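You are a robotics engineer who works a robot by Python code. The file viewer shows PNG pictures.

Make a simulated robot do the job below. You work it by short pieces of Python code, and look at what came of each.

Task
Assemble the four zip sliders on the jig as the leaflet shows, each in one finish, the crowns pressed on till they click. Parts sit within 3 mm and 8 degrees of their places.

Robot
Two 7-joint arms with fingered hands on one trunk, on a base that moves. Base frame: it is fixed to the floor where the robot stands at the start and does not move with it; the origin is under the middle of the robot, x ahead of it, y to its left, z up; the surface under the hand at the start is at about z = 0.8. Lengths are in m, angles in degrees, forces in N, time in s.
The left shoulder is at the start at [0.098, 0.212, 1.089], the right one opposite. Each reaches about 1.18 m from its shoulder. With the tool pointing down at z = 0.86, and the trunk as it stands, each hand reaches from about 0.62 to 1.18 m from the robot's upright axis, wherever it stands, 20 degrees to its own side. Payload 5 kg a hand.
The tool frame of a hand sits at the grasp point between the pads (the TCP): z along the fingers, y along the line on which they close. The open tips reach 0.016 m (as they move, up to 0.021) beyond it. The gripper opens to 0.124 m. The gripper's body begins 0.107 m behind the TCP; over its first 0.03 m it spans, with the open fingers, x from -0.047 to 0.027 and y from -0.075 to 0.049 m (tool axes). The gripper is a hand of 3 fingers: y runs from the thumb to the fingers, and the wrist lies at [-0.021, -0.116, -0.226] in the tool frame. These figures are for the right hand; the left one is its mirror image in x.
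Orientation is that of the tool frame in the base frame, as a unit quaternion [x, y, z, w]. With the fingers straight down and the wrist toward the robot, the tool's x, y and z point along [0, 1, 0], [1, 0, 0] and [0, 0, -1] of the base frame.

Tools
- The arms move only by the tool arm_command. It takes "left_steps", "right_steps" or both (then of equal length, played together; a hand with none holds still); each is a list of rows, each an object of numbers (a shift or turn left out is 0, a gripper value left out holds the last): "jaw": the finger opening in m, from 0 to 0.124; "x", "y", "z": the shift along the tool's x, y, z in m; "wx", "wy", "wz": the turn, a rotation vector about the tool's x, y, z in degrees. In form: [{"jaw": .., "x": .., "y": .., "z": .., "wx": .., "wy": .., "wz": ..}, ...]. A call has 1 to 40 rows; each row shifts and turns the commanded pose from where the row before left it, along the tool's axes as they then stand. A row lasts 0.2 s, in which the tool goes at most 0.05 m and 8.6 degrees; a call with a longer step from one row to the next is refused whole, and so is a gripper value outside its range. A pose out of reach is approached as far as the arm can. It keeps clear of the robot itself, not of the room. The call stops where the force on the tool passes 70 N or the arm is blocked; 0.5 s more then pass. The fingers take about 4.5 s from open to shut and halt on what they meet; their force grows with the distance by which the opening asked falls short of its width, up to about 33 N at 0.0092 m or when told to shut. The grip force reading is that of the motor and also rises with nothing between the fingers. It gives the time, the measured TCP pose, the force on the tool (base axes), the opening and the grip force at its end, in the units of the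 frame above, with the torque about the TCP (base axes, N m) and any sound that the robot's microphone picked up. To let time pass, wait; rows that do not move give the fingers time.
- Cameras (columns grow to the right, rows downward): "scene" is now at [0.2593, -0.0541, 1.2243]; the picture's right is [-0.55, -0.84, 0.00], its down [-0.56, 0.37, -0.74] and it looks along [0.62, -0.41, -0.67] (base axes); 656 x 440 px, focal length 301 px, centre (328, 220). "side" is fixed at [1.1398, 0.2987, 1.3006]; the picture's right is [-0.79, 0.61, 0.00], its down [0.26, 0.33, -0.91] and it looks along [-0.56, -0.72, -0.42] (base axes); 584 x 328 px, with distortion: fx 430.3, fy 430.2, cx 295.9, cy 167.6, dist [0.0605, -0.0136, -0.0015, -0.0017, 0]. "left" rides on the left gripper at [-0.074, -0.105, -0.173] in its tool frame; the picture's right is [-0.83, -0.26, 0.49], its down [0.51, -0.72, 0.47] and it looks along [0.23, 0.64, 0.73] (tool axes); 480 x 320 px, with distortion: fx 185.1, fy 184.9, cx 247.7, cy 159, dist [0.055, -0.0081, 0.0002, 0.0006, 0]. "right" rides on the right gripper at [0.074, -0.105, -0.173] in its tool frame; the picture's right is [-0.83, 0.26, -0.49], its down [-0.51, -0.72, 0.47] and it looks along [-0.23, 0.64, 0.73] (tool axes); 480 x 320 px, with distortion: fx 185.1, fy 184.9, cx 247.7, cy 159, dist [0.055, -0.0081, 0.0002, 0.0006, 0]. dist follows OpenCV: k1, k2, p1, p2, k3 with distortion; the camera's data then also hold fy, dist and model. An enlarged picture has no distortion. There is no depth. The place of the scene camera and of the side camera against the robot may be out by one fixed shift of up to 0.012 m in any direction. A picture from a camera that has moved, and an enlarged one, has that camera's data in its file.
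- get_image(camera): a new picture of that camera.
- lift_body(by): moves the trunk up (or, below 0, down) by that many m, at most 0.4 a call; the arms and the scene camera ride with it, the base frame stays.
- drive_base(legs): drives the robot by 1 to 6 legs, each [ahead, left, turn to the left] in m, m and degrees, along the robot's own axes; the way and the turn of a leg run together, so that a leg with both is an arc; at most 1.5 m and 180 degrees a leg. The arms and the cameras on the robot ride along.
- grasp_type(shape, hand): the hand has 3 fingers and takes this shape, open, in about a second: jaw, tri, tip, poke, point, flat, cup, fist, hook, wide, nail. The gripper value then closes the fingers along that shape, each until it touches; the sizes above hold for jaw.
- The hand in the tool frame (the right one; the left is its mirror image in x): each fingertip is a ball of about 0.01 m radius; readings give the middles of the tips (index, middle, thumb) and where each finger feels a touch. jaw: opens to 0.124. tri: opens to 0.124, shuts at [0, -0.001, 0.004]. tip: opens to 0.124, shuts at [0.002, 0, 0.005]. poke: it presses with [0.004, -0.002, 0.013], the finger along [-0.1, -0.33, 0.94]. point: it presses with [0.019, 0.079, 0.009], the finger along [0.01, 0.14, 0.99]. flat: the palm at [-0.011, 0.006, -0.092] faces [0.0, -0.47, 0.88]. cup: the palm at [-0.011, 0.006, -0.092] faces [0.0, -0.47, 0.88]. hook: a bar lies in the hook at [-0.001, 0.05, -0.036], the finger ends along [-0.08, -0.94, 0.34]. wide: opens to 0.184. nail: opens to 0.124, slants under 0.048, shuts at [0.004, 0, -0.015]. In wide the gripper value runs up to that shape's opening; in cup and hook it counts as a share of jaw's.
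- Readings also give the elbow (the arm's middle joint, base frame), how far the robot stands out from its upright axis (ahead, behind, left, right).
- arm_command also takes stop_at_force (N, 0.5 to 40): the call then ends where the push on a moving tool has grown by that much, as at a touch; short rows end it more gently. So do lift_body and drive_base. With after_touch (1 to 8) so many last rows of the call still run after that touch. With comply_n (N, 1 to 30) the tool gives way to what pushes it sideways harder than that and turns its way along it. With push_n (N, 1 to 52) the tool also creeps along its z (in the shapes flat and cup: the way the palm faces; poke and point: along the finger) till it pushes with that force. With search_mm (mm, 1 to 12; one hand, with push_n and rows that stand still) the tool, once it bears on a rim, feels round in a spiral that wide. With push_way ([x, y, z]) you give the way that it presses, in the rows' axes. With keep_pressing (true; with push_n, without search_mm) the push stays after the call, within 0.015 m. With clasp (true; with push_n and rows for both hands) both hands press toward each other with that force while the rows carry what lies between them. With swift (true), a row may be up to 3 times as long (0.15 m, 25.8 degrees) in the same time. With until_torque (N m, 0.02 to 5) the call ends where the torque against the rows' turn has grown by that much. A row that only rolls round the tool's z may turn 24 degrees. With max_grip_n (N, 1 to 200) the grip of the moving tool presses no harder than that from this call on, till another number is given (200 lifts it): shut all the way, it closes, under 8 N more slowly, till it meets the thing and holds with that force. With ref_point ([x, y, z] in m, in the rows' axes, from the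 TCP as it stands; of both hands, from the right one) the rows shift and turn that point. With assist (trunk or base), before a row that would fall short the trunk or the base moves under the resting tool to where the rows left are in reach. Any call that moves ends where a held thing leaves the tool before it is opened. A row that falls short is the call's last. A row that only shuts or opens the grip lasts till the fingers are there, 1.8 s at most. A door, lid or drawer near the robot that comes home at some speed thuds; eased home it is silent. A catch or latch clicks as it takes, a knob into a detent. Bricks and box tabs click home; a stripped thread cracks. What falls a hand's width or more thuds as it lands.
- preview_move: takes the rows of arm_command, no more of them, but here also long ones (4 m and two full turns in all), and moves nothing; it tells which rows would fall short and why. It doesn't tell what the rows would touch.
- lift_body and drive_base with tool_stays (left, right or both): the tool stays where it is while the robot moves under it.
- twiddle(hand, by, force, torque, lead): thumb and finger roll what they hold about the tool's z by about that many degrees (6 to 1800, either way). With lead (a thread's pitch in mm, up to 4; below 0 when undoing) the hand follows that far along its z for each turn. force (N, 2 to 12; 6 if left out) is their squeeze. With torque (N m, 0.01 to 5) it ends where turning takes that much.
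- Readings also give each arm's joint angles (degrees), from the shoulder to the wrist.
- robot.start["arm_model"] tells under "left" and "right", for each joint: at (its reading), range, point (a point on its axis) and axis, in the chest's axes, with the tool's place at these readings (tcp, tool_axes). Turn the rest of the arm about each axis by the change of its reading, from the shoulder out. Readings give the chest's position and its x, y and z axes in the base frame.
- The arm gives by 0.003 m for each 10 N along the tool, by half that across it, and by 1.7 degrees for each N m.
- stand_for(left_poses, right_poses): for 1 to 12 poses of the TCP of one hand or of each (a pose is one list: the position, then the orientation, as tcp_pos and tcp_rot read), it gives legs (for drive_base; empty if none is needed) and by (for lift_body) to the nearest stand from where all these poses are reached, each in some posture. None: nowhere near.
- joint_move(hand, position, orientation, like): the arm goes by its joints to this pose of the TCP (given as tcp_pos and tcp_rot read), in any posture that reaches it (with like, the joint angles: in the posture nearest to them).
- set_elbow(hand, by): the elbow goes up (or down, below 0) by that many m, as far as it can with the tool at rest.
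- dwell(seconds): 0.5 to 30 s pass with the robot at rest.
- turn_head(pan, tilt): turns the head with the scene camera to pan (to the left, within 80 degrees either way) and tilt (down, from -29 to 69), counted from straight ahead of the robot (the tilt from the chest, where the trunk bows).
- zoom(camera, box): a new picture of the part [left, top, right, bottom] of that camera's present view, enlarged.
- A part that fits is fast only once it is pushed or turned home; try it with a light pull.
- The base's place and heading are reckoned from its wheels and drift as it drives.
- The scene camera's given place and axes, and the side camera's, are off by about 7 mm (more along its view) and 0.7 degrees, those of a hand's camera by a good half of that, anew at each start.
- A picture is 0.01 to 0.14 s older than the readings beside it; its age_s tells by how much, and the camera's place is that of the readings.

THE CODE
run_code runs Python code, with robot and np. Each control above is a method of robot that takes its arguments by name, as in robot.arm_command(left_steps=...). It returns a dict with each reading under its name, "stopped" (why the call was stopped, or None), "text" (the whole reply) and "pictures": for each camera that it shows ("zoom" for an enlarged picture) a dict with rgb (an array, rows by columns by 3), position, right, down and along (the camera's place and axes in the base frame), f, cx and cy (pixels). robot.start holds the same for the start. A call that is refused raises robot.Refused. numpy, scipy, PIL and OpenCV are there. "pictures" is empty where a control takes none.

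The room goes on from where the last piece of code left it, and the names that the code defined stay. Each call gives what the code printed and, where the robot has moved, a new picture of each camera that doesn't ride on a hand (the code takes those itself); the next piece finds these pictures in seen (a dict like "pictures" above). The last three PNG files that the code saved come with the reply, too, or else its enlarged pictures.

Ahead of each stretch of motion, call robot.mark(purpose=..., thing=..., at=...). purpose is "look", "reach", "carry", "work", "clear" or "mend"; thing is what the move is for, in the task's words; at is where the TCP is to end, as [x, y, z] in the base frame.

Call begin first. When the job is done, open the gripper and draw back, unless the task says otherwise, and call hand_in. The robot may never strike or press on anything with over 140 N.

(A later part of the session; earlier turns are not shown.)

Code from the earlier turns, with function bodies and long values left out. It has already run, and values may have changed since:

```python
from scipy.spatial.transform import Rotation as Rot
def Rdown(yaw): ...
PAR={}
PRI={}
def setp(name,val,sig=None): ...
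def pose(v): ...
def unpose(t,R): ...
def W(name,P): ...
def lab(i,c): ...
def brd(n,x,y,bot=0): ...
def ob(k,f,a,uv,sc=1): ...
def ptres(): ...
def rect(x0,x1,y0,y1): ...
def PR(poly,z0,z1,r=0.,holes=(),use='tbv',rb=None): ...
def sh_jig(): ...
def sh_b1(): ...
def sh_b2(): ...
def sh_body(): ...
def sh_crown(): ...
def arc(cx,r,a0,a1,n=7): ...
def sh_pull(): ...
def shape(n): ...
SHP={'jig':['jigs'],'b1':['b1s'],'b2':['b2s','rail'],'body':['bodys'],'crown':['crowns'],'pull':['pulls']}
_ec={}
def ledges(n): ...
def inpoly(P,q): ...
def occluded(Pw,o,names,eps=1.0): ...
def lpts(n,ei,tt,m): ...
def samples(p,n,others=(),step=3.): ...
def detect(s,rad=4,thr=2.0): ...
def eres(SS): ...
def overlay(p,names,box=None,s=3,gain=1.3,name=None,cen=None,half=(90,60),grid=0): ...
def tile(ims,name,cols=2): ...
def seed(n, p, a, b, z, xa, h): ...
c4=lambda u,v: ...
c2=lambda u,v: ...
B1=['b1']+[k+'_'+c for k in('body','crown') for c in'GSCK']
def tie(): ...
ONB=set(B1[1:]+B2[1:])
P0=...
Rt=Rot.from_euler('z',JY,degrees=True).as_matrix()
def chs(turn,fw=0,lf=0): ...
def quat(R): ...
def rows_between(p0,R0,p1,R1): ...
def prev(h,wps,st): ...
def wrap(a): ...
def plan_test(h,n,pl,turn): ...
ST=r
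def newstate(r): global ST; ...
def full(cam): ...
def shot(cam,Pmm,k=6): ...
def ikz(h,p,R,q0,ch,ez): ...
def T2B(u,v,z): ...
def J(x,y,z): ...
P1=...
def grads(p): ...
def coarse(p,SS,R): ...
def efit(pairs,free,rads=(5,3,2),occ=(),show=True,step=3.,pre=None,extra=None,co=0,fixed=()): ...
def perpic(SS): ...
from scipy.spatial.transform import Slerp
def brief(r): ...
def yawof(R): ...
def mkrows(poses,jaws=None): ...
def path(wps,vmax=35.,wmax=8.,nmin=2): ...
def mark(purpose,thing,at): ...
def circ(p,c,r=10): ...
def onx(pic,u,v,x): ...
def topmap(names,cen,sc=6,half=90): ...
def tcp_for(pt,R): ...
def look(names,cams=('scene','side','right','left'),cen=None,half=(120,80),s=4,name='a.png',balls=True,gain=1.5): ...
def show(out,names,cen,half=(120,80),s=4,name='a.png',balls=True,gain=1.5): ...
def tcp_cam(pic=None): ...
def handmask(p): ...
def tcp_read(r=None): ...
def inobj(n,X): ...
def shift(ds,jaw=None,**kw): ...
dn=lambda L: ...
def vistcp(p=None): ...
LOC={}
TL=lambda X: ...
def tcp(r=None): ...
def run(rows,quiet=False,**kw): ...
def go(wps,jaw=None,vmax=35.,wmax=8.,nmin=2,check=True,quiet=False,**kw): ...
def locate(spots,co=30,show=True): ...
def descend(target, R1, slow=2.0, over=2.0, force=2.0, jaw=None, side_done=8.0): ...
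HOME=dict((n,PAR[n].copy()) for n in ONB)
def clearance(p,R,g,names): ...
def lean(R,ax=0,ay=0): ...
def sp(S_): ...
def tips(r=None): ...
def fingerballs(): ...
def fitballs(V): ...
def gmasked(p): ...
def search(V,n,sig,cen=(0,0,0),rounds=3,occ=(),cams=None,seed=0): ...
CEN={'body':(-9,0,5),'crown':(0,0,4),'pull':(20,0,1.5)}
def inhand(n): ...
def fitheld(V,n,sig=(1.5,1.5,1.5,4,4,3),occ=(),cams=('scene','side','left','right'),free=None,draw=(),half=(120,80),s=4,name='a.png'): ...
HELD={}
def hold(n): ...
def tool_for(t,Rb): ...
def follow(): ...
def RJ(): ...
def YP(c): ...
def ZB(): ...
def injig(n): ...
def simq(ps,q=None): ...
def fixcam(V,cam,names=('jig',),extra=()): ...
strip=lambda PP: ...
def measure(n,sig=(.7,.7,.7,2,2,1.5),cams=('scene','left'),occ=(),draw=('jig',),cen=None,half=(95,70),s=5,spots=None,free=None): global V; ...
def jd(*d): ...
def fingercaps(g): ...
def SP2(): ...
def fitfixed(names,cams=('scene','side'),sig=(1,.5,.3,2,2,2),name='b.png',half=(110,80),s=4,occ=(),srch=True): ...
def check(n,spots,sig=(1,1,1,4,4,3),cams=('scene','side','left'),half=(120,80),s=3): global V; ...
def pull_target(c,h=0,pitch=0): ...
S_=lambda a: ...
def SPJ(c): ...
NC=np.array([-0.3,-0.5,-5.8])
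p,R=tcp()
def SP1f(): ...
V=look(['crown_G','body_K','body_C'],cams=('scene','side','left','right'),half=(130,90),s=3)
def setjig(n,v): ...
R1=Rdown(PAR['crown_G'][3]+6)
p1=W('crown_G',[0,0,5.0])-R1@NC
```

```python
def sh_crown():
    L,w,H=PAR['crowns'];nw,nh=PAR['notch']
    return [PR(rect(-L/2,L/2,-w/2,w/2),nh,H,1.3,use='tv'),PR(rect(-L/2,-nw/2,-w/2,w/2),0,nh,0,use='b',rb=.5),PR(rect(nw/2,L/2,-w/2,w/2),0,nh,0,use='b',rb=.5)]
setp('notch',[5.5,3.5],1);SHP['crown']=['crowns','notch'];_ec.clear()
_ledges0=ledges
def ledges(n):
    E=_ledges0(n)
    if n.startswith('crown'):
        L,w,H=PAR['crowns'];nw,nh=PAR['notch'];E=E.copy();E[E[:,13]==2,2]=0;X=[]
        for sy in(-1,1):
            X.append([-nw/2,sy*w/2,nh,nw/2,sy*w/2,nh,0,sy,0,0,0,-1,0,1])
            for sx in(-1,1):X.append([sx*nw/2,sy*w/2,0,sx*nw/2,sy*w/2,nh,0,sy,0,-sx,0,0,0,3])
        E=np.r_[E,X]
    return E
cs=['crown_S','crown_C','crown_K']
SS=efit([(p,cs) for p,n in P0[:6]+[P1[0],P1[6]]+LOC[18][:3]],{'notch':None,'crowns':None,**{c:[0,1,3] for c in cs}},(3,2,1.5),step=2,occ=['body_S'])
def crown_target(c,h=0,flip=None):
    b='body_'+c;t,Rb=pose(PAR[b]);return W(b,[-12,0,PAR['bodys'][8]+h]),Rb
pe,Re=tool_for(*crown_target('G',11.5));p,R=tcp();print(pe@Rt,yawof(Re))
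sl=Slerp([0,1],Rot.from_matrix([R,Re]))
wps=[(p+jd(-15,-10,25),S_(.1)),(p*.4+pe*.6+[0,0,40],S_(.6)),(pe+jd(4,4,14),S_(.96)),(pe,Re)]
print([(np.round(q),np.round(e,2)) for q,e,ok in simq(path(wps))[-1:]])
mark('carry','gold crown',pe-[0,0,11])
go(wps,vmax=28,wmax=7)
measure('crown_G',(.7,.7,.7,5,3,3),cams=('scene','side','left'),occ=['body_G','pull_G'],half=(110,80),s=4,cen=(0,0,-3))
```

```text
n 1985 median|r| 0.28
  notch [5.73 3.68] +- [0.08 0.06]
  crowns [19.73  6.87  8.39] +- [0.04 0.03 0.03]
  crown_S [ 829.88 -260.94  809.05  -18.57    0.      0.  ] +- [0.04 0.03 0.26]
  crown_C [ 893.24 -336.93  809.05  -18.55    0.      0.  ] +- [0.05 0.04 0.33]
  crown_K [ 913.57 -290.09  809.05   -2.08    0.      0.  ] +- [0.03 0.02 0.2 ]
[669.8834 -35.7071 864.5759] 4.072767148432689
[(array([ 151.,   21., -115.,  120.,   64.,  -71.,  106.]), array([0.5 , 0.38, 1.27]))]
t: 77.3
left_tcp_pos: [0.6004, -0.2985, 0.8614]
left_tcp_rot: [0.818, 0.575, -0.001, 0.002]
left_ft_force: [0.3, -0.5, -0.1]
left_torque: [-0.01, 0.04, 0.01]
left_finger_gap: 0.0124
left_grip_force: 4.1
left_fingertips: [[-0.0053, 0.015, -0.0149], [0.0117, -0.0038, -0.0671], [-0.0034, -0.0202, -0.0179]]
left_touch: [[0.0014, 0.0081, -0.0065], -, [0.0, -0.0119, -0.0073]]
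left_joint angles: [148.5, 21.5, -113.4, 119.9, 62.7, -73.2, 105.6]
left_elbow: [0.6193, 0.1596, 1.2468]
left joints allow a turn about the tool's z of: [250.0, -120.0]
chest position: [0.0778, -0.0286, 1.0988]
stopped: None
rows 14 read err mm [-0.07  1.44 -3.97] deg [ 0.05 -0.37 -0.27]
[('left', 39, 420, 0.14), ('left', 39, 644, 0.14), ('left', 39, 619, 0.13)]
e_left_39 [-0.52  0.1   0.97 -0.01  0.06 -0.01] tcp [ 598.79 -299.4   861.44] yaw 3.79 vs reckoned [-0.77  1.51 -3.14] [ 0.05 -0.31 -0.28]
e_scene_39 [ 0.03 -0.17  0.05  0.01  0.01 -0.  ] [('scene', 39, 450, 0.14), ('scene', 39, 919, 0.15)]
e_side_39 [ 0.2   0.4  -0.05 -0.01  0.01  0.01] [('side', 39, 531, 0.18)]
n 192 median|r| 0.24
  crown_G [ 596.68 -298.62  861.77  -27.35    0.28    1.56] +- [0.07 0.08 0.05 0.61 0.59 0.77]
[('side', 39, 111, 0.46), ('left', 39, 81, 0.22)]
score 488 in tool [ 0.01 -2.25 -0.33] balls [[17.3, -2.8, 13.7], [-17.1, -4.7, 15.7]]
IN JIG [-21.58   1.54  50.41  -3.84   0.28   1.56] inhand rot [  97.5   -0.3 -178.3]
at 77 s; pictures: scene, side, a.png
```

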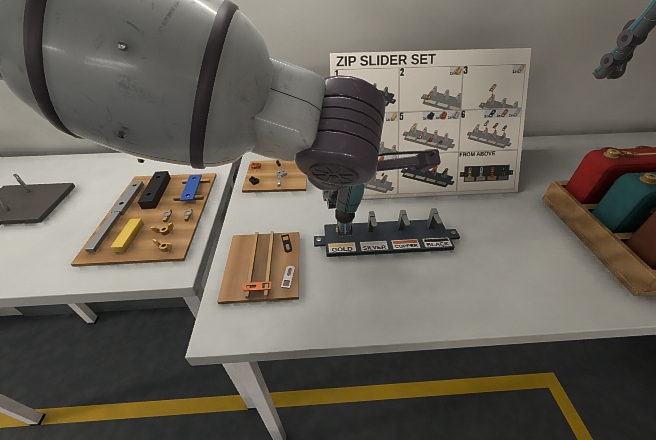

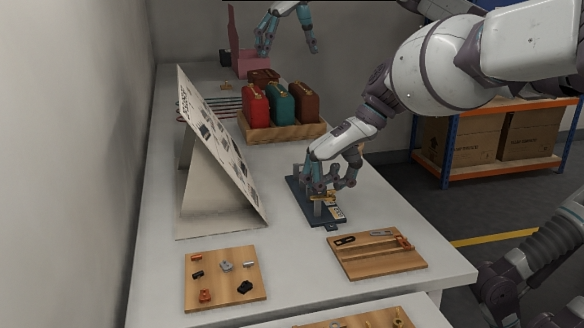

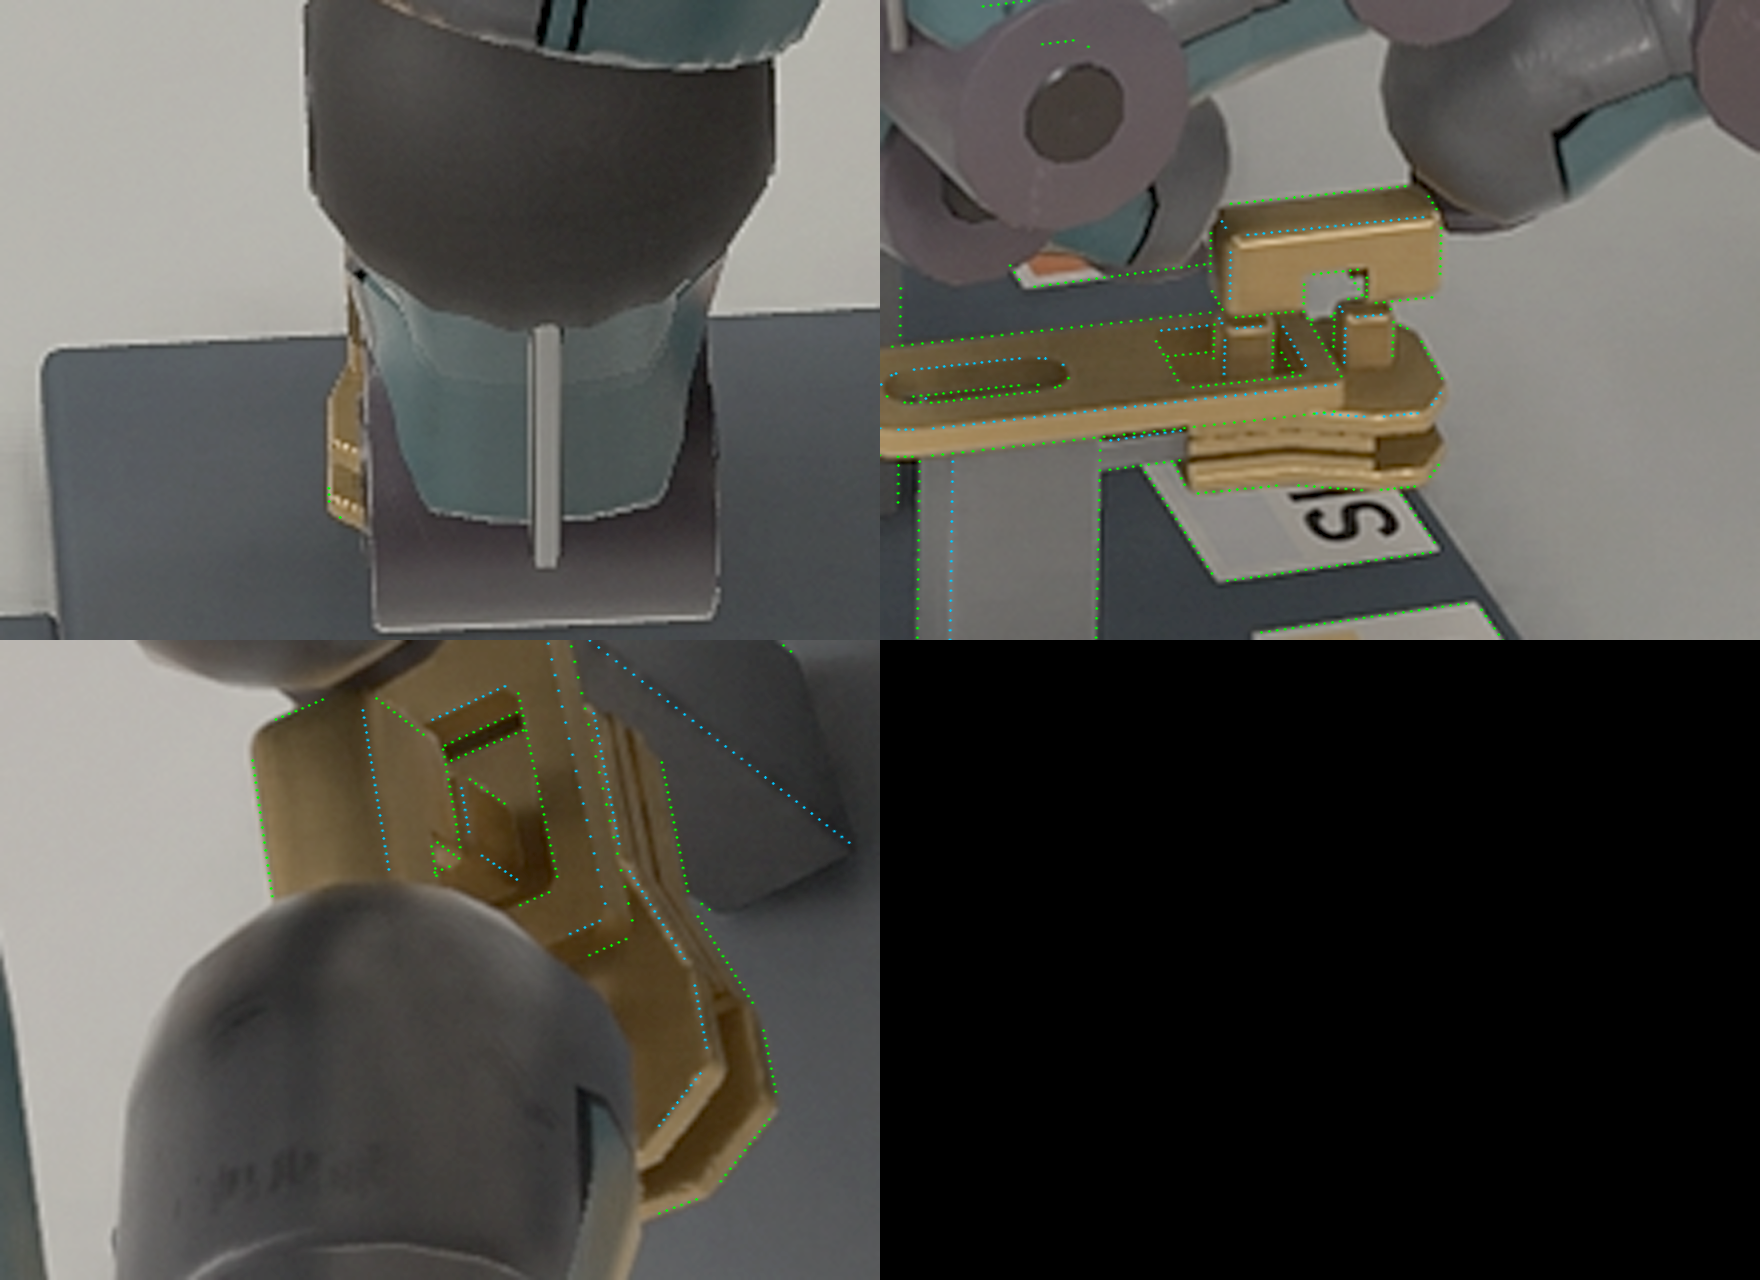

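```python
def rel(n,b):
    t,R=pose(PAR[n]);tb,Rb=pose(PAR[b]);return unpose((t-tb)@Rb,Rb.T@R)
def refit(n,occ,cams):
    PRI[n]=(PAR[n].copy(),np.array([.3,.3,.3,1,1,1.]));efit([(V[k],[n]) for k in cams],{n:[0,1,3]},(2,1.5),occ=['jig']+occ,step=2,show=False);del PRI[n];print(n,np.round(injig(n),2))
def cerr(c): e=rel('crown_'+c,'body_'+c)-[-12,0,PAR['bodys'][8],0,0,0];print('CROWN vs SEAT',np.round(e,2));return e
refit('body_G',['pull_G','crown_G'],('side','left'));refit('pull_G',['body_G','crown_G'],('side','left'));cerr('G')
pe,Re=tool_for(*crown_target('G',7.0));go([(pe,Re)],vmax=3,quiet=True)
measure('crown_G',(.4,.4,.4,2,1.5,1.5),cams=('side','left'),occ=['body_G','pull_G'],half=(90,70),s=5,cen=(0,0,-1));cerr('G');
```

```text
body_G [-8.2  -0.41 34.49 -4.22  0.    0.  ]
pull_G [-21.78   1.04  42.17  -2.79  -0.12  -0.77]
CROWN vs SEAT [-1.49  0.96  8.24  0.39  0.28  1.56]
rows 2 read err mm [-1.33 -0.43 -0.69] deg [0.12 0.22 0.35]
[('left', 40, 399, 0.15), ('left', 40, 632, 0.13), ('left', 40, 663, 0.13)]
e_left_40 [ 1.15  0.96  1.38 -0.   -0.01  0.02] tcp [ 599.49 -300.4   860.91] yaw 3.78 vs reckoned [-0.16  0.56  0.71] [0.12 0.21 0.37]
e_side_40 [ 0.02  0.57 -0.05 -0.01  0.01  0.03] [('side', 40, 512, 0.2)]
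n 187 median|r| 0.23
  crown_G [ 597.43 -299.58  861.16  -27.68    0.4    -0.19] +- [0.08 0.09 0.06 0.64 0.62 0.86]
[('side', 40, 108, 0.5), ('left', 40, 79, 0.32)]
score 456 in tool [ 0.07 -2.22 -0.25] balls [[17.1, -2.9, 13.9], [-17.1, -4.8, 15.5]]
IN JIG [-20.5    0.96  49.81  -4.17   0.4   -0.19] inhand rot [  97.8   -0.5 -178.5]
CROWN vs SEAT [-0.37  0.46  7.63  0.06  0.4  -0.19]
at 78 s; pictures: scene, side, a.png
```

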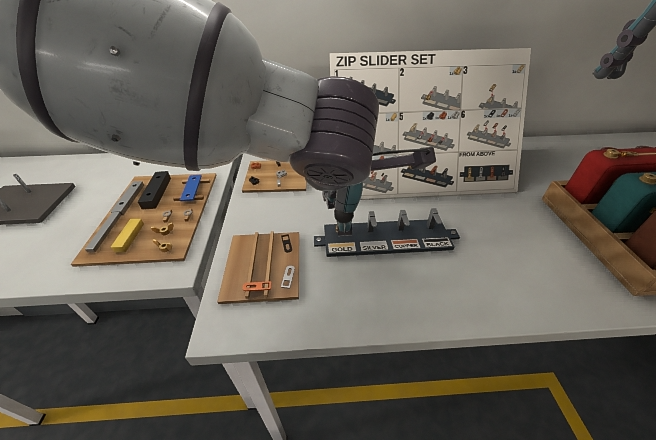

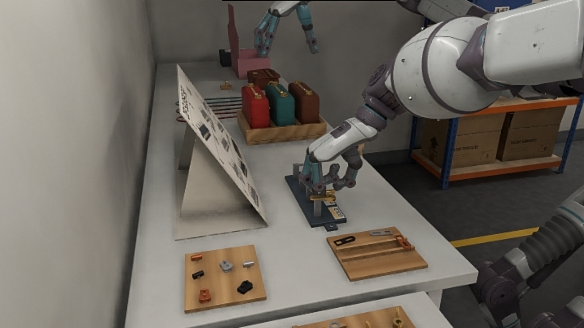

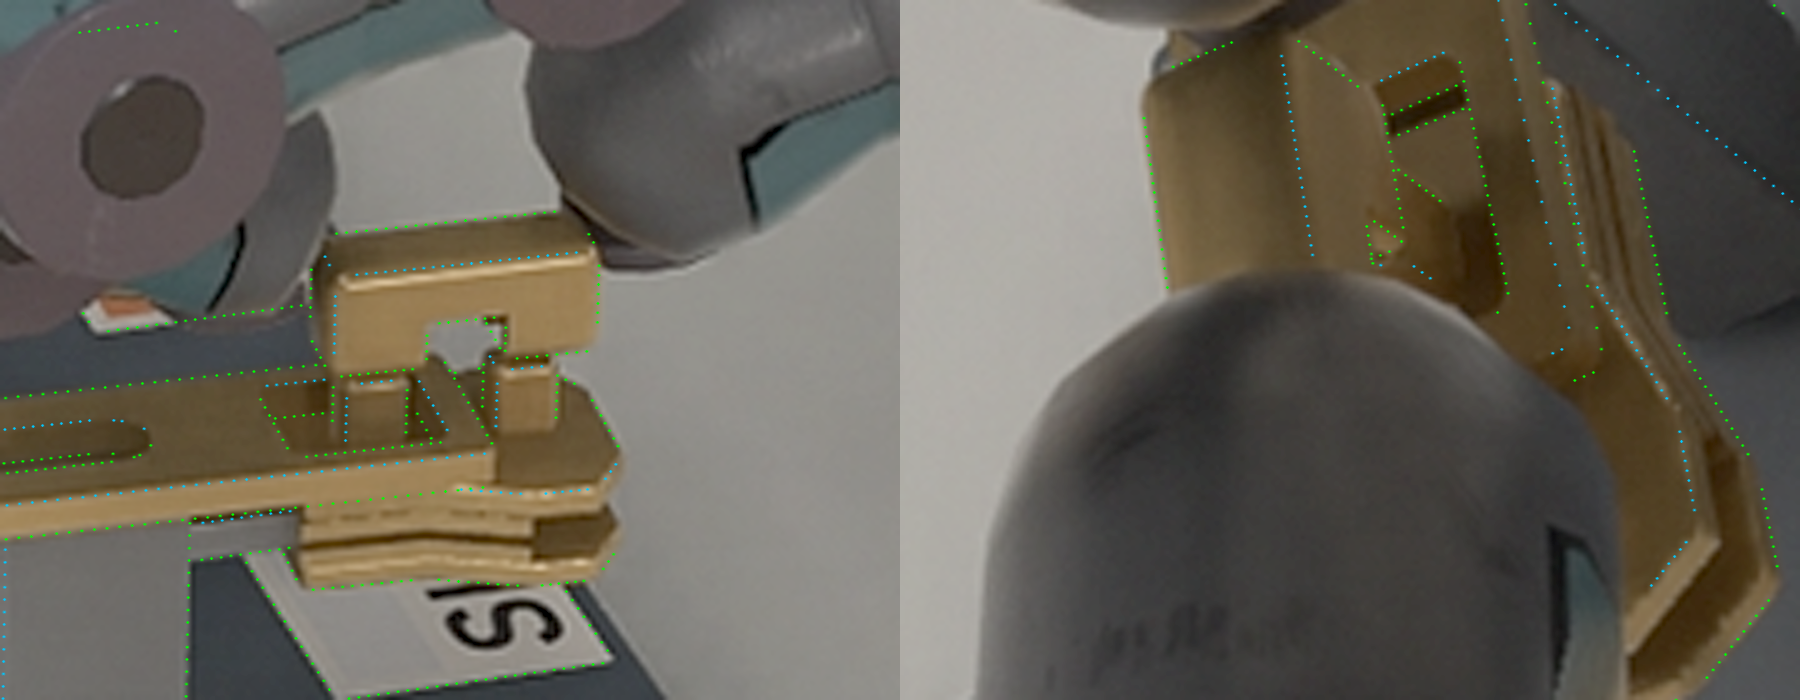

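```python
def bd(c,*d): return pose(PAR['body_'+c])[1]@np.array(d,float)
r=shift([bd('G',.37,-.46,-.6),bd('G',0,0,-.6),[0,0,0]],quiet=True)
measure('crown_G',(.4,.4,.4,2,1.5,1.5),cams=('side','left'),occ=['body_G','pull_G'],half=(80,60),s=4,cen=(0,0,-1));cerr('G');
```

```text
[('left', 41, 402, 0.18), ('left', 41, 634, 0.12), ('left', 41, 651, 0.13)]
e_left_41 [ 0.94  0.68 -0.46  0.17 -0.05 -0.08] tcp [ 600.42 -301.03  859.72] yaw 3.78 vs reckoned [ 0.81 -0.05  0.01] [-0.08  0.05 -0.  ]
e_side_41 [0.04 0.17 0.07 0.01 0.02 0.02] [('side', 41, 492, 0.16)]
n 188 median|r| 0.23
  crown_G [ 598.42 -300.2   859.98  -27.99    0.5    -0.09] +- [0.07 0.09 0.06 0.61 0.65 0.83]
[('side', 41, 109, 0.5), ('left', 41, 79, 0.29)]
score 436 in tool [ 0.1  -2.16 -0.25] balls [[17.3, -2.8, 13.8], [-17.0, -4.7, 15.3]]
IN JIG [-19.35   0.79  48.62  -4.48   0.5   -0.09] inhand rot [  98.2   -0.6 -178.3]
CROWN vs SEAT [ 0.79  0.38  6.45 -0.26  0.5  -0.09]
at 79 s; pictures: scene, side, a.png
```

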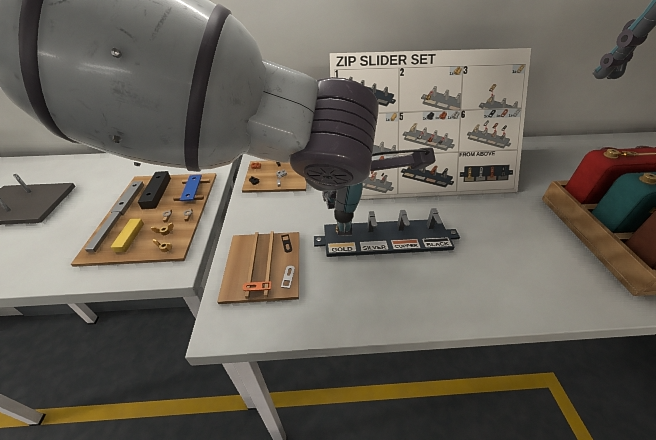

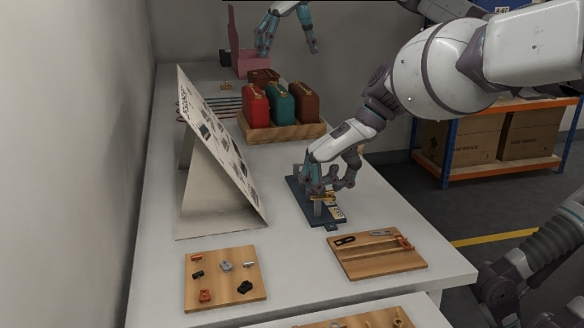

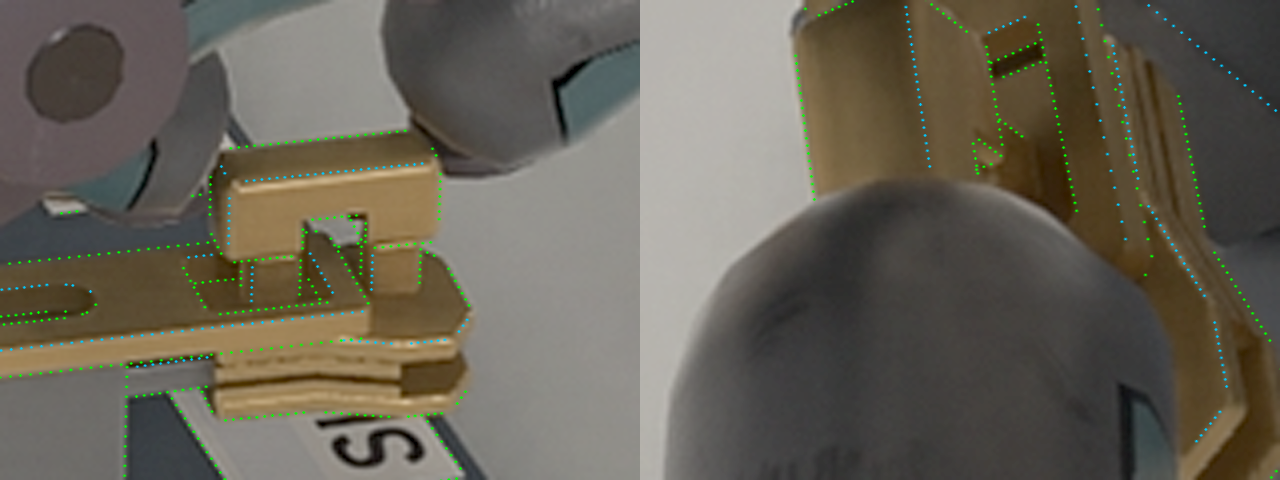

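```python
r=shift([bd('G',-.65,-.3,0),[0,0,0],bd('G',0,0,-.7),bd('G',0,0,-.7)],quiet=True)
measure('crown_G',(.4,.4,.5,3,2,1.5),cams=('side','left'),occ=['body_G','pull_G'],half=(80,60),s=4,cen=(0,0,-1));refit('body_G',['pull_G','crown_G'],('side','left'));cerr('G');print(ST['left_ft_force'])
```

```text
[('left', 42, 390, 0.12), ('left', 42, 628, 0.13), ('left', 42, 646, 0.12)]
e_left_42 [0.31 1.19 0.27 0.1  0.01 0.13] tcp [ 599.45 -300.59  858.71] yaw 3.77 vs reckoned [-0.25  0.4   0.39] [-0.02  0.01 -0.01]
e_side_42 [-0.1   0.05  0.23  0.02  0.02  0.02] [('side', 42, 488, 0.17)]
n 185 median|r| 0.27
  crown_G [ 597.46 -299.73  858.99  -28.31    0.28    0.36] +- [0.08 0.08 0.06 0.67 0.7  0.85]
[('side', 42, 106, 0.48), ('left', 42, 79, 0.27)]
score 446 in tool [ 0.13 -2.17 -0.28] balls [[17.2, -2.6, 13.8], [-16.9, -4.7, 15.3]]
IN JIG [-20.42   0.84  47.64  -4.8    0.28   0.36] inhand rot [  98.5   -0.4 -177.9]
body_G [-8.18 -0.39 34.49 -4.26  0.    0.  ]
CROWN vs SEAT [-0.29  0.32  5.47 -0.54  0.28  0.36]
[0.2, 0.7, 1.2]
at 80 s; pictures: scene, side, a.png
```

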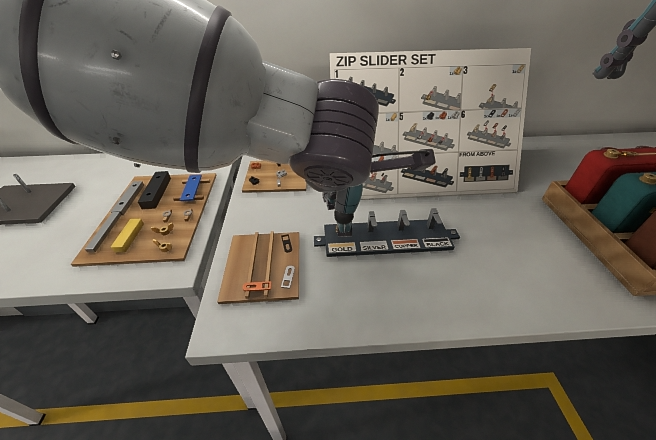

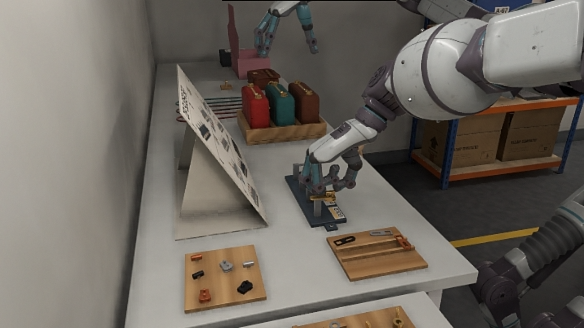

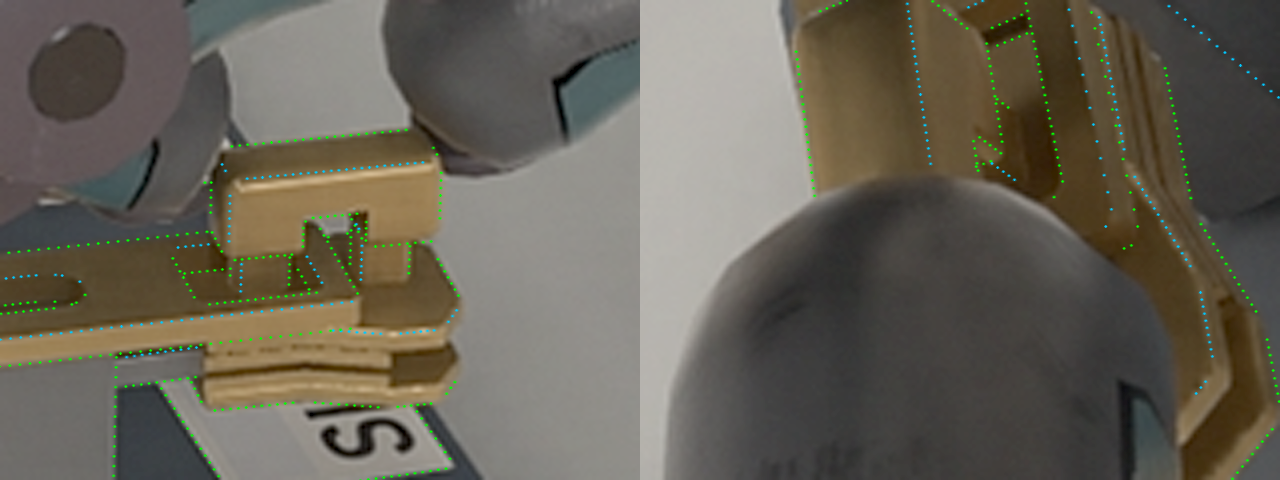

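```python
mark('work','gold crown',tcp()[0]-[0,0,5.4])
r=shift([bd('G',.1,-.3,-.5),bd('G',0,0,-.7),bd('G',0,0,-.7),bd('G',0,0,-.7)],stop_at_force=3)
measure('crown_G',(.4,.4,.9,4,2,1.5),cams=('side','left'),occ=['body_G','pull_G'],half=(80,60),s=4,cen=(0,0,-1));refit('body_G',['pull_G','crown_G'],('side','left'));cerr('G');
```

```text
t: 81.2
left_tcp_pos: [0.5999, -0.3012, 0.8552]
left_tcp_rot: [0.818, 0.575, -0.013, 0.008]
left_ft_force: [0.2, -1.2, 0.2]
left_torque: [0.0, 0.0, 0.05]
left_finger_gap: 0.0124
left_grip_force: 4.1
left_fingertips: [[-0.0053, 0.015, -0.0149], [0.0117, -0.0038, -0.0671], [-0.0034, -0.0202, -0.0179]]
left_touch: [[0.0009, 0.0088, -0.0065], -, [0.0002, -0.0121, -0.0077]]
left_joint angles: [147.4, 22.3, -113.2, 120.0, 61.5, -72.1, 106.2]
left_elbow: [0.6191, 0.1601, 1.242]
left joints allow a turn about the tool's z of: [60.0, -120.0]
chest position: [0.0777, -0.0287, 1.0988]
stopped: None
[('left', 43, 389, 0.12), ('left', 43, 629, 0.15), ('left', 43, 638, 0.14)]
e_left_43 [1.2  1.44 0.82 0.07 0.01 0.04] tcp [ 599.69 -301.17  856.14] yaw 3.79 vs reckoned [ 0.29 -0.26  0.03] [0.01 0.01 0.02]
e_side_43 [0.11 0.23 0.19 0.   0.01 0.01] [('side', 43, 478, 0.17)]
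n 185 median|r| 0.36
  crown_G [ 597.65 -300.04  856.64  -29.56    2.26    2.48] +- [0.07 0.08 0.06 0.68 0.71 0.8 ]
[('side', 43, 107, 0.52), ('left', 43, 78, 0.46)]
score 464 in tool [ 0.36 -2.3  -0.5 ] balls [[16.8, -1.9, 14.4], [-17.2, -4.9, 15.1]]
IN JIG [-20.12   0.64  45.29  -6.05   2.26   2.48] inhand rot [  99.7   -2.4 -175.8]
body_G [-8.41 -0.27 34.49 -3.57  0.    0.  ]
CROWN vs SEAT [ 0.26  0.17  3.12 -2.47  2.26  2.48]
at 81 s; pictures: scene, side, a.png
```

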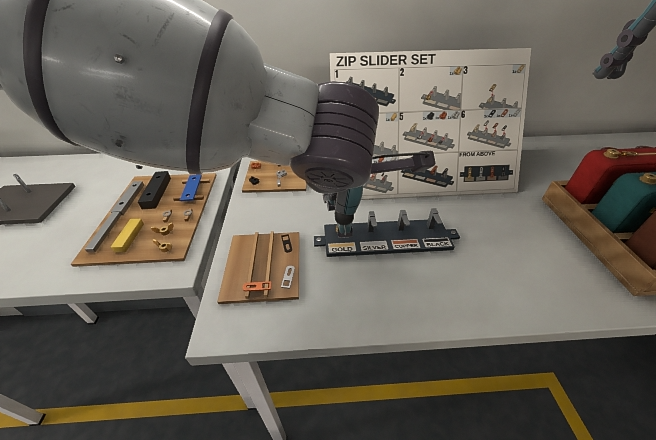

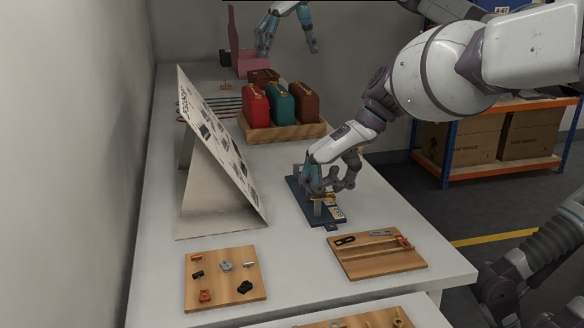

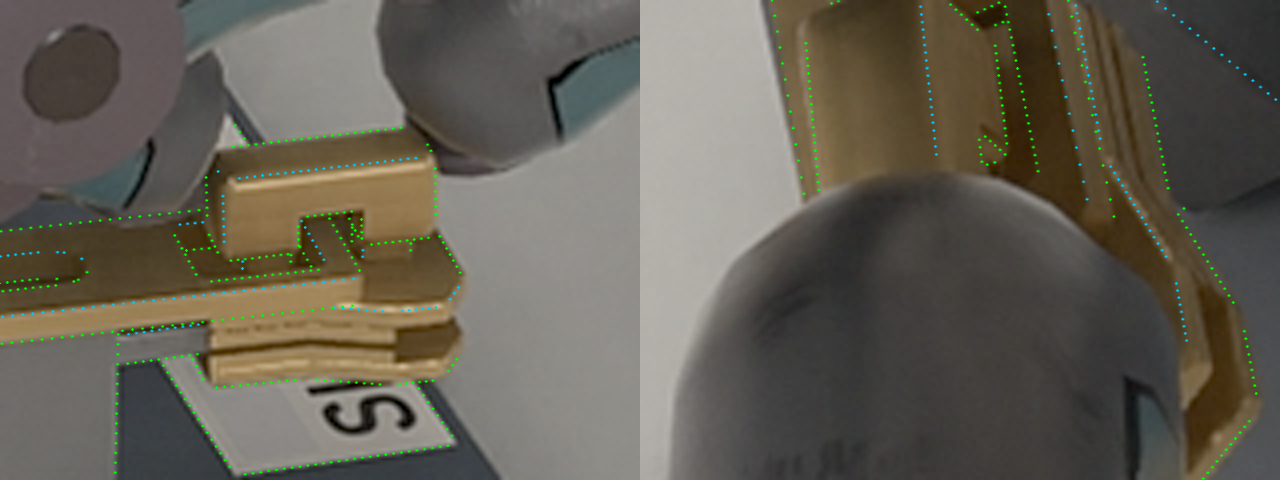

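```python
r=shift([bd('G',0,0,-.8)]*4,stop_at_force=4)
measure('crown_G',(.4,.4,.9,3,2,1.5),cams=('side','left'),occ=['body_G','pull_G'],half=(80,60),s=5,cen=(0,0,-1));refit('body_G',['pull_G','crown_G'],('side','left'));cerr('G');
```

```text
t: 82.3
left_tcp_pos: [0.5997, -0.3027, 0.8536]
left_tcp_rot: [0.818, 0.575, -0.013, 0.008]
left_ft_force: [0.5, 2.1, 2.2]
left_torque: [0.01, -0.01, 0.02]
left_finger_gap: 0.0124
left_grip_force: 3.7
left_fingertips: [[-0.0053, 0.015, -0.0149], [0.0117, -0.0038, -0.0671], [-0.002, -0.02, -0.0167]]
left_touch: [[0.0013, 0.0084, -0.0059], -, [0.0001, -0.0121, -0.007]]
left_joint angles: [147.1, 22.2, -113.2, 119.9, 61.2, -72.1, 106.4]
left_elbow: [0.6177, 0.1618, 1.2375]
left joints allow a turn about the tool's z of: [60.0, -120.0]
chest position: [0.0773, -0.0284, 1.0989]
heard: snap
stopped: None
[('left', 44, 381, 0.16), ('left', 44, 607, 0.12), ('left', 44, 614, 0.14)]
e_left_44 [-0.49  1.23 -0.56  0.1   0.01  0.08] tcp [ 599.54 -302.04  854.  ] yaw 3.82 vs reckoned [-0.15 -0.88  1.06] [-0.01 -0.02  0.02]
e_side_44 [-0.08  0.15  0.45  0.01 -0.01  0.01] [('side', 44, 468, 0.19)]
n 162 median|r| 0.29
  crown_G [ 597.59 -300.82  854.7   -27.5     0.98    1.98] +- [0.1  0.11 0.06 0.8  0.72 1.22]
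[('side', 44, 101, 0.38), ('left', 44, 61, 0.46)]
score 405 in tool [ 0.47 -2.26 -0.71] balls [[16.8, -2.9, 14.0], [-17.2, -4.3, 15.2]]
IN JIG [-19.87  -0.11  43.35  -3.99   0.98   1.98] inhand rot [  97.7   -1.1 -176.3]
body_G [-8.21 -0.7  34.49 -4.56  0.    0.  ]
CROWN vs SEAT [ 0.33 -0.34  1.18  0.57  0.98  1.98]
at 82 s; pictures: scene, side, a.png
```

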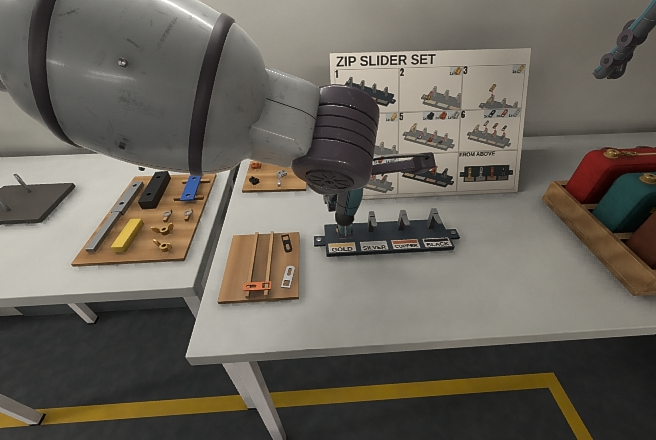

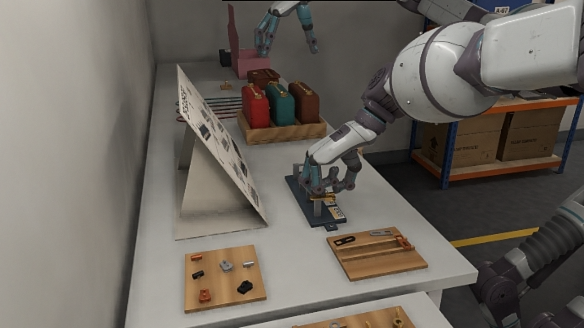

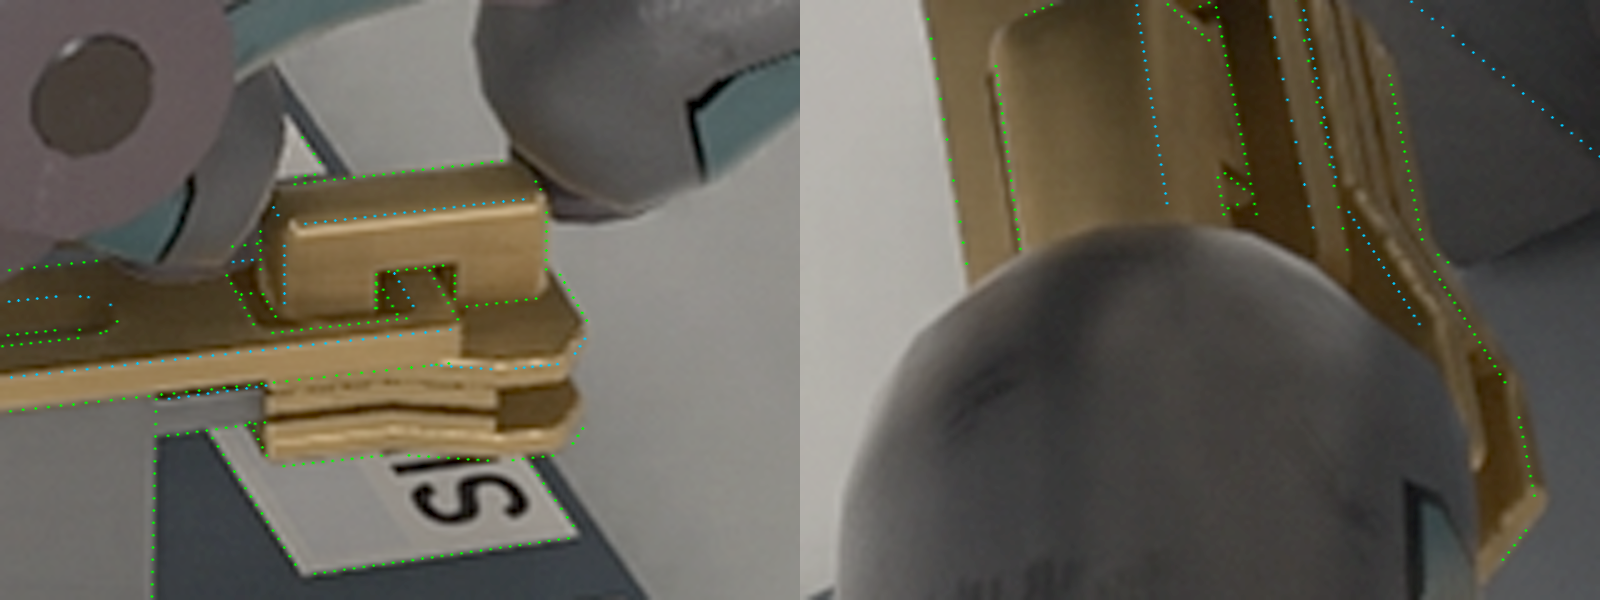

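```python
def refit6(n,occ,cams,sig=(.3,.4,.5,2,1.5,1.5)):
    search(V,n,sig,CEN[n.split('_')[0]],occ=['jig']+occ,cams=cams)
    PRI[n]=(PAR[n].copy(),np.array([.5,.5,.5,2,2,2.]));efit([(V[k],[n]) for k in cams],{n:None},(2,1.5),occ=['jig']+occ,step=2,show=False);del PRI[n];print(n,np.round(injig(n),2))
refit6('body_G',['pull_G','crown_G'],('side','left'));refit6('pull_G',['body_G','crown_G'],('side','left'));cerr('G')
show(V,['body_G','crown_G','pull_G'],W('crown_G',[0,0,-1]),(80,60),5,balls=False)
```

```text
body_G [-7.94 -1.09 35.71 -4.46 -3.87  0.18]
pull_G [-21.88   1.05  42.35  -2.7    0.09   0.24]
CROWN vs SEAT [0.57 0.07 0.75 0.46 4.84 1.83]
at 82 s; pictures: a.png
```

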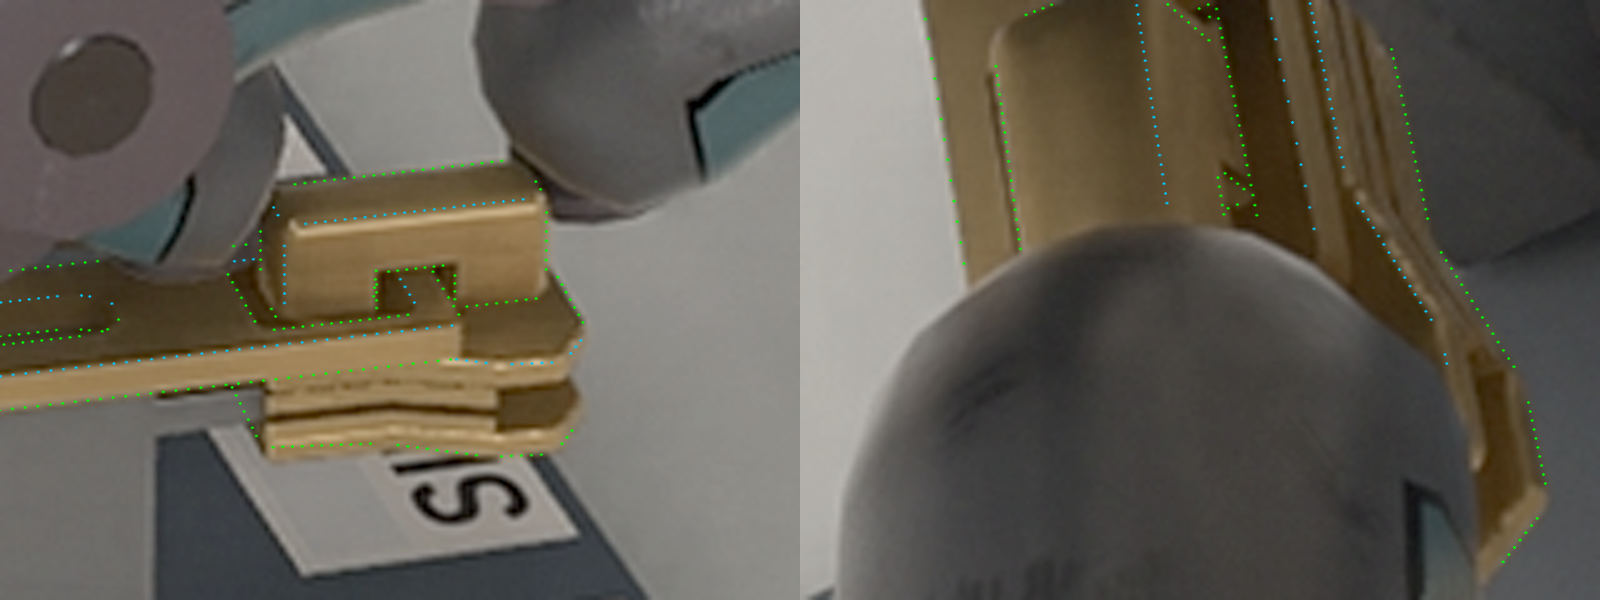

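```python
setjig('body_G',[-8.2,-.6,34.49,-4.3,0,0])
r=shift([bd('G',0,.6,-.6),bd('G',0,0,-.7),[0,0,0],[0,0,0]],stop_at_force=8)
measure('crown_G',(.4,.4,.7,2,2,1.5),cams=('side','left'),occ=['body_G','pull_G'],half=(80,60),s=5,cen=(0,0,-1));refit('body_G',['pull_G','crown_G'],('side','left'));cerr('G');
```

```text
t: 83.3
left_tcp_pos: [0.5999, -0.3009, 0.8533]
left_tcp_rot: [0.818, 0.575, -0.014, 0.008]
left_ft_force: [-0.9, -0.7, 3.9]
left_mean force: [-0.76, -0.81, 3.3]
left_torque: [0.0, 0.01, 0.01]
left_finger_gap: 0.0124
left_grip_force: 3.6
left_fingertips: [[-0.0053, 0.015, -0.0149], [0.0117, -0.0038, -0.0671], [-0.0035, -0.0202, -0.0173]]
left_touch: [[-0.0005, 0.008, -0.0063], -, [-0.0002, -0.0114, -0.007]]
left_joint angles: [148.0, 22.1, -114.0, 120.1, 61.4, -71.4, 106.8]
left_elbow: [0.6184, 0.1584, 1.2415]
left joints allow a turn about the tool's z of: [60.0, -120.0]
chest position: [0.0778, -0.0279, 1.0993]
stopped: None
[('left', 45, 369, 0.15), ('left', 45, 605, 0.15), ('left', 45, 618, 0.12)]
e_left_45 [-0.29  1.31  0.51  0.11 -0.    0.13] tcp [ 599.59 -301.32  853.32] yaw 3.75 vs reckoned [-0.23  0.19  0.62] [-0.1  -0.   -0.07]
e_side_45 [ 0.01  0.28  0.07 -0.    0.01  0.02] [('side', 45, 457, 0.17)]
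n 156 median|r| 0.28
  crown_G [ 597.64 -300.4   854.08  -27.29   -0.38   -0.23] +- [0.1  0.1  0.06 0.8  0.82 1.18]
[('side', 45, 92, 0.38), ('left', 45, 64, 0.75)]
score 390 in tool [ 0.18 -2.15 -0.76] balls [[16.8, -3.4, 13.9], [-16.9, -4.6, 15.2]]
IN JIG [-19.99   0.3   42.73  -3.78  -0.38  -0.23] inhand rot [  97.4    0.2 -178.4]
body_G [-8.1  -0.55 34.49 -3.48  0.    0.  ]
CROWN vs SEAT [ 0.08  0.12  0.55 -0.3  -0.38 -0.23]
at 83 s; pictures: scene, side, a.png
```

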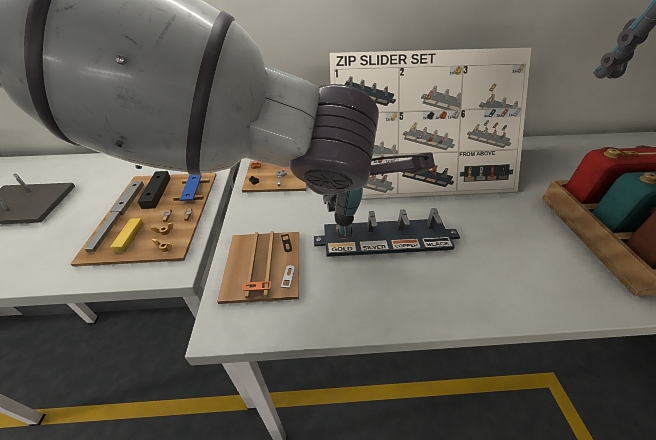

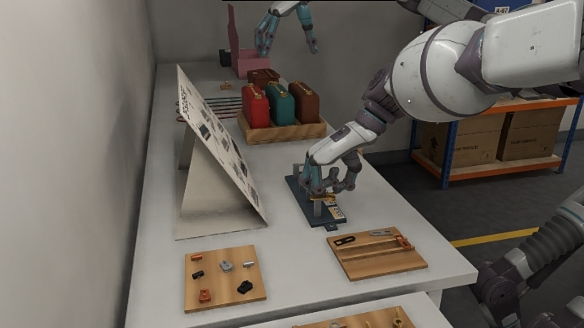

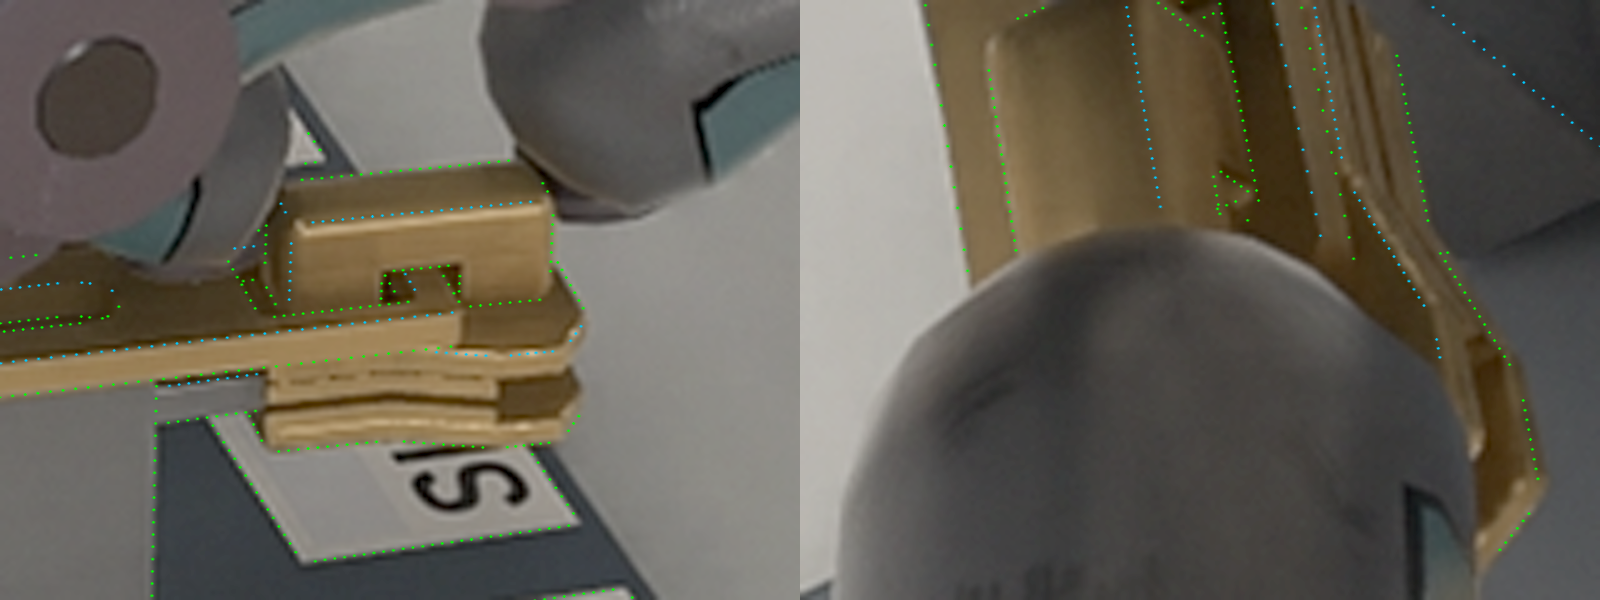

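```python
r=shift([[0,0,1.5],[0,0,1.3],[0,0,1.0],[0,0,0],[0,0,0]])
measure('crown_G',(.4,.4,1,2,2,1.5),cams=('side','left'),occ=['body_G','pull_G'],half=(80,60),s=5,cen=(0,0,-1));cerr('G');
```

```text
t: 84.7
left_tcp_pos: [0.6005, -0.3018, 0.8541]
left_tcp_rot: [0.818, 0.575, -0.013, 0.008]
left_ft_force: [-0.5, -0.2, -1.9]
left_mean force: [0.29, 0.25, -1.01]
left_torque: [0.0, 0.01, 0.01]
left_finger_gap: 0.0109
left_grip_force: 4.1
left_fingertips: [[-0.0057, 0.0138, -0.0139], [0.0117, -0.0038, -0.0671], [-0.0027, -0.0197, -0.0162]]
left_touch: [[-0.0004, 0.0071, -0.0064], -, [0.0003, -0.0127, -0.0049]]
left_joint angles: [148.0, 22.1, -113.8, 120.2, 61.7, -71.6, 106.7]
left_elbow: [0.6201, 0.1593, 1.2409]
left joints allow a turn about the tool's z of: [60.0, -120.0]
chest position: [0.0781, -0.0281, 1.0993]
stopped: None
[('left', 46, 379, 0.14), ('left', 46, 612, 0.12), ('left', 46, 626, 0.13)]
e_left_46 [-0.92  1.07  1.05  0.05  0.03  0.  ] tcp [ 598.9  -300.8   854.72] yaw 3.79 vs reckoned [-0.69  0.52 -2.4 ] [0.12 0.04 0.04]
e_side_46 [-0.12  0.46  0.18 -0.   -0.01  0.02] [('side', 46, 479, 0.17)]
n 144 median|r| 0.27
  crown_G [ 596.5  -300.04  854.47  -26.11   -2.59    0.77] +- [0.11 0.13 0.07 0.85 0.87 1.32]
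[('side', 46, 88, 0.39), ('left', 46, 56, 0.43)]
score 414 in tool [-0.09 -2.51  0.27] balls [[17.5, -3.3, 13.5], [-16.4, -4.1, 16.2]]
IN JIG [-21.17   0.17  43.11  -2.6   -2.59   0.77] inhand rot [  96.4    2.6 -177.5]
CROWN vs SEAT [-1.09 -0.08  0.94  0.88 -2.59  0.77]
at 85 s; pictures: scene, side, a.png
```

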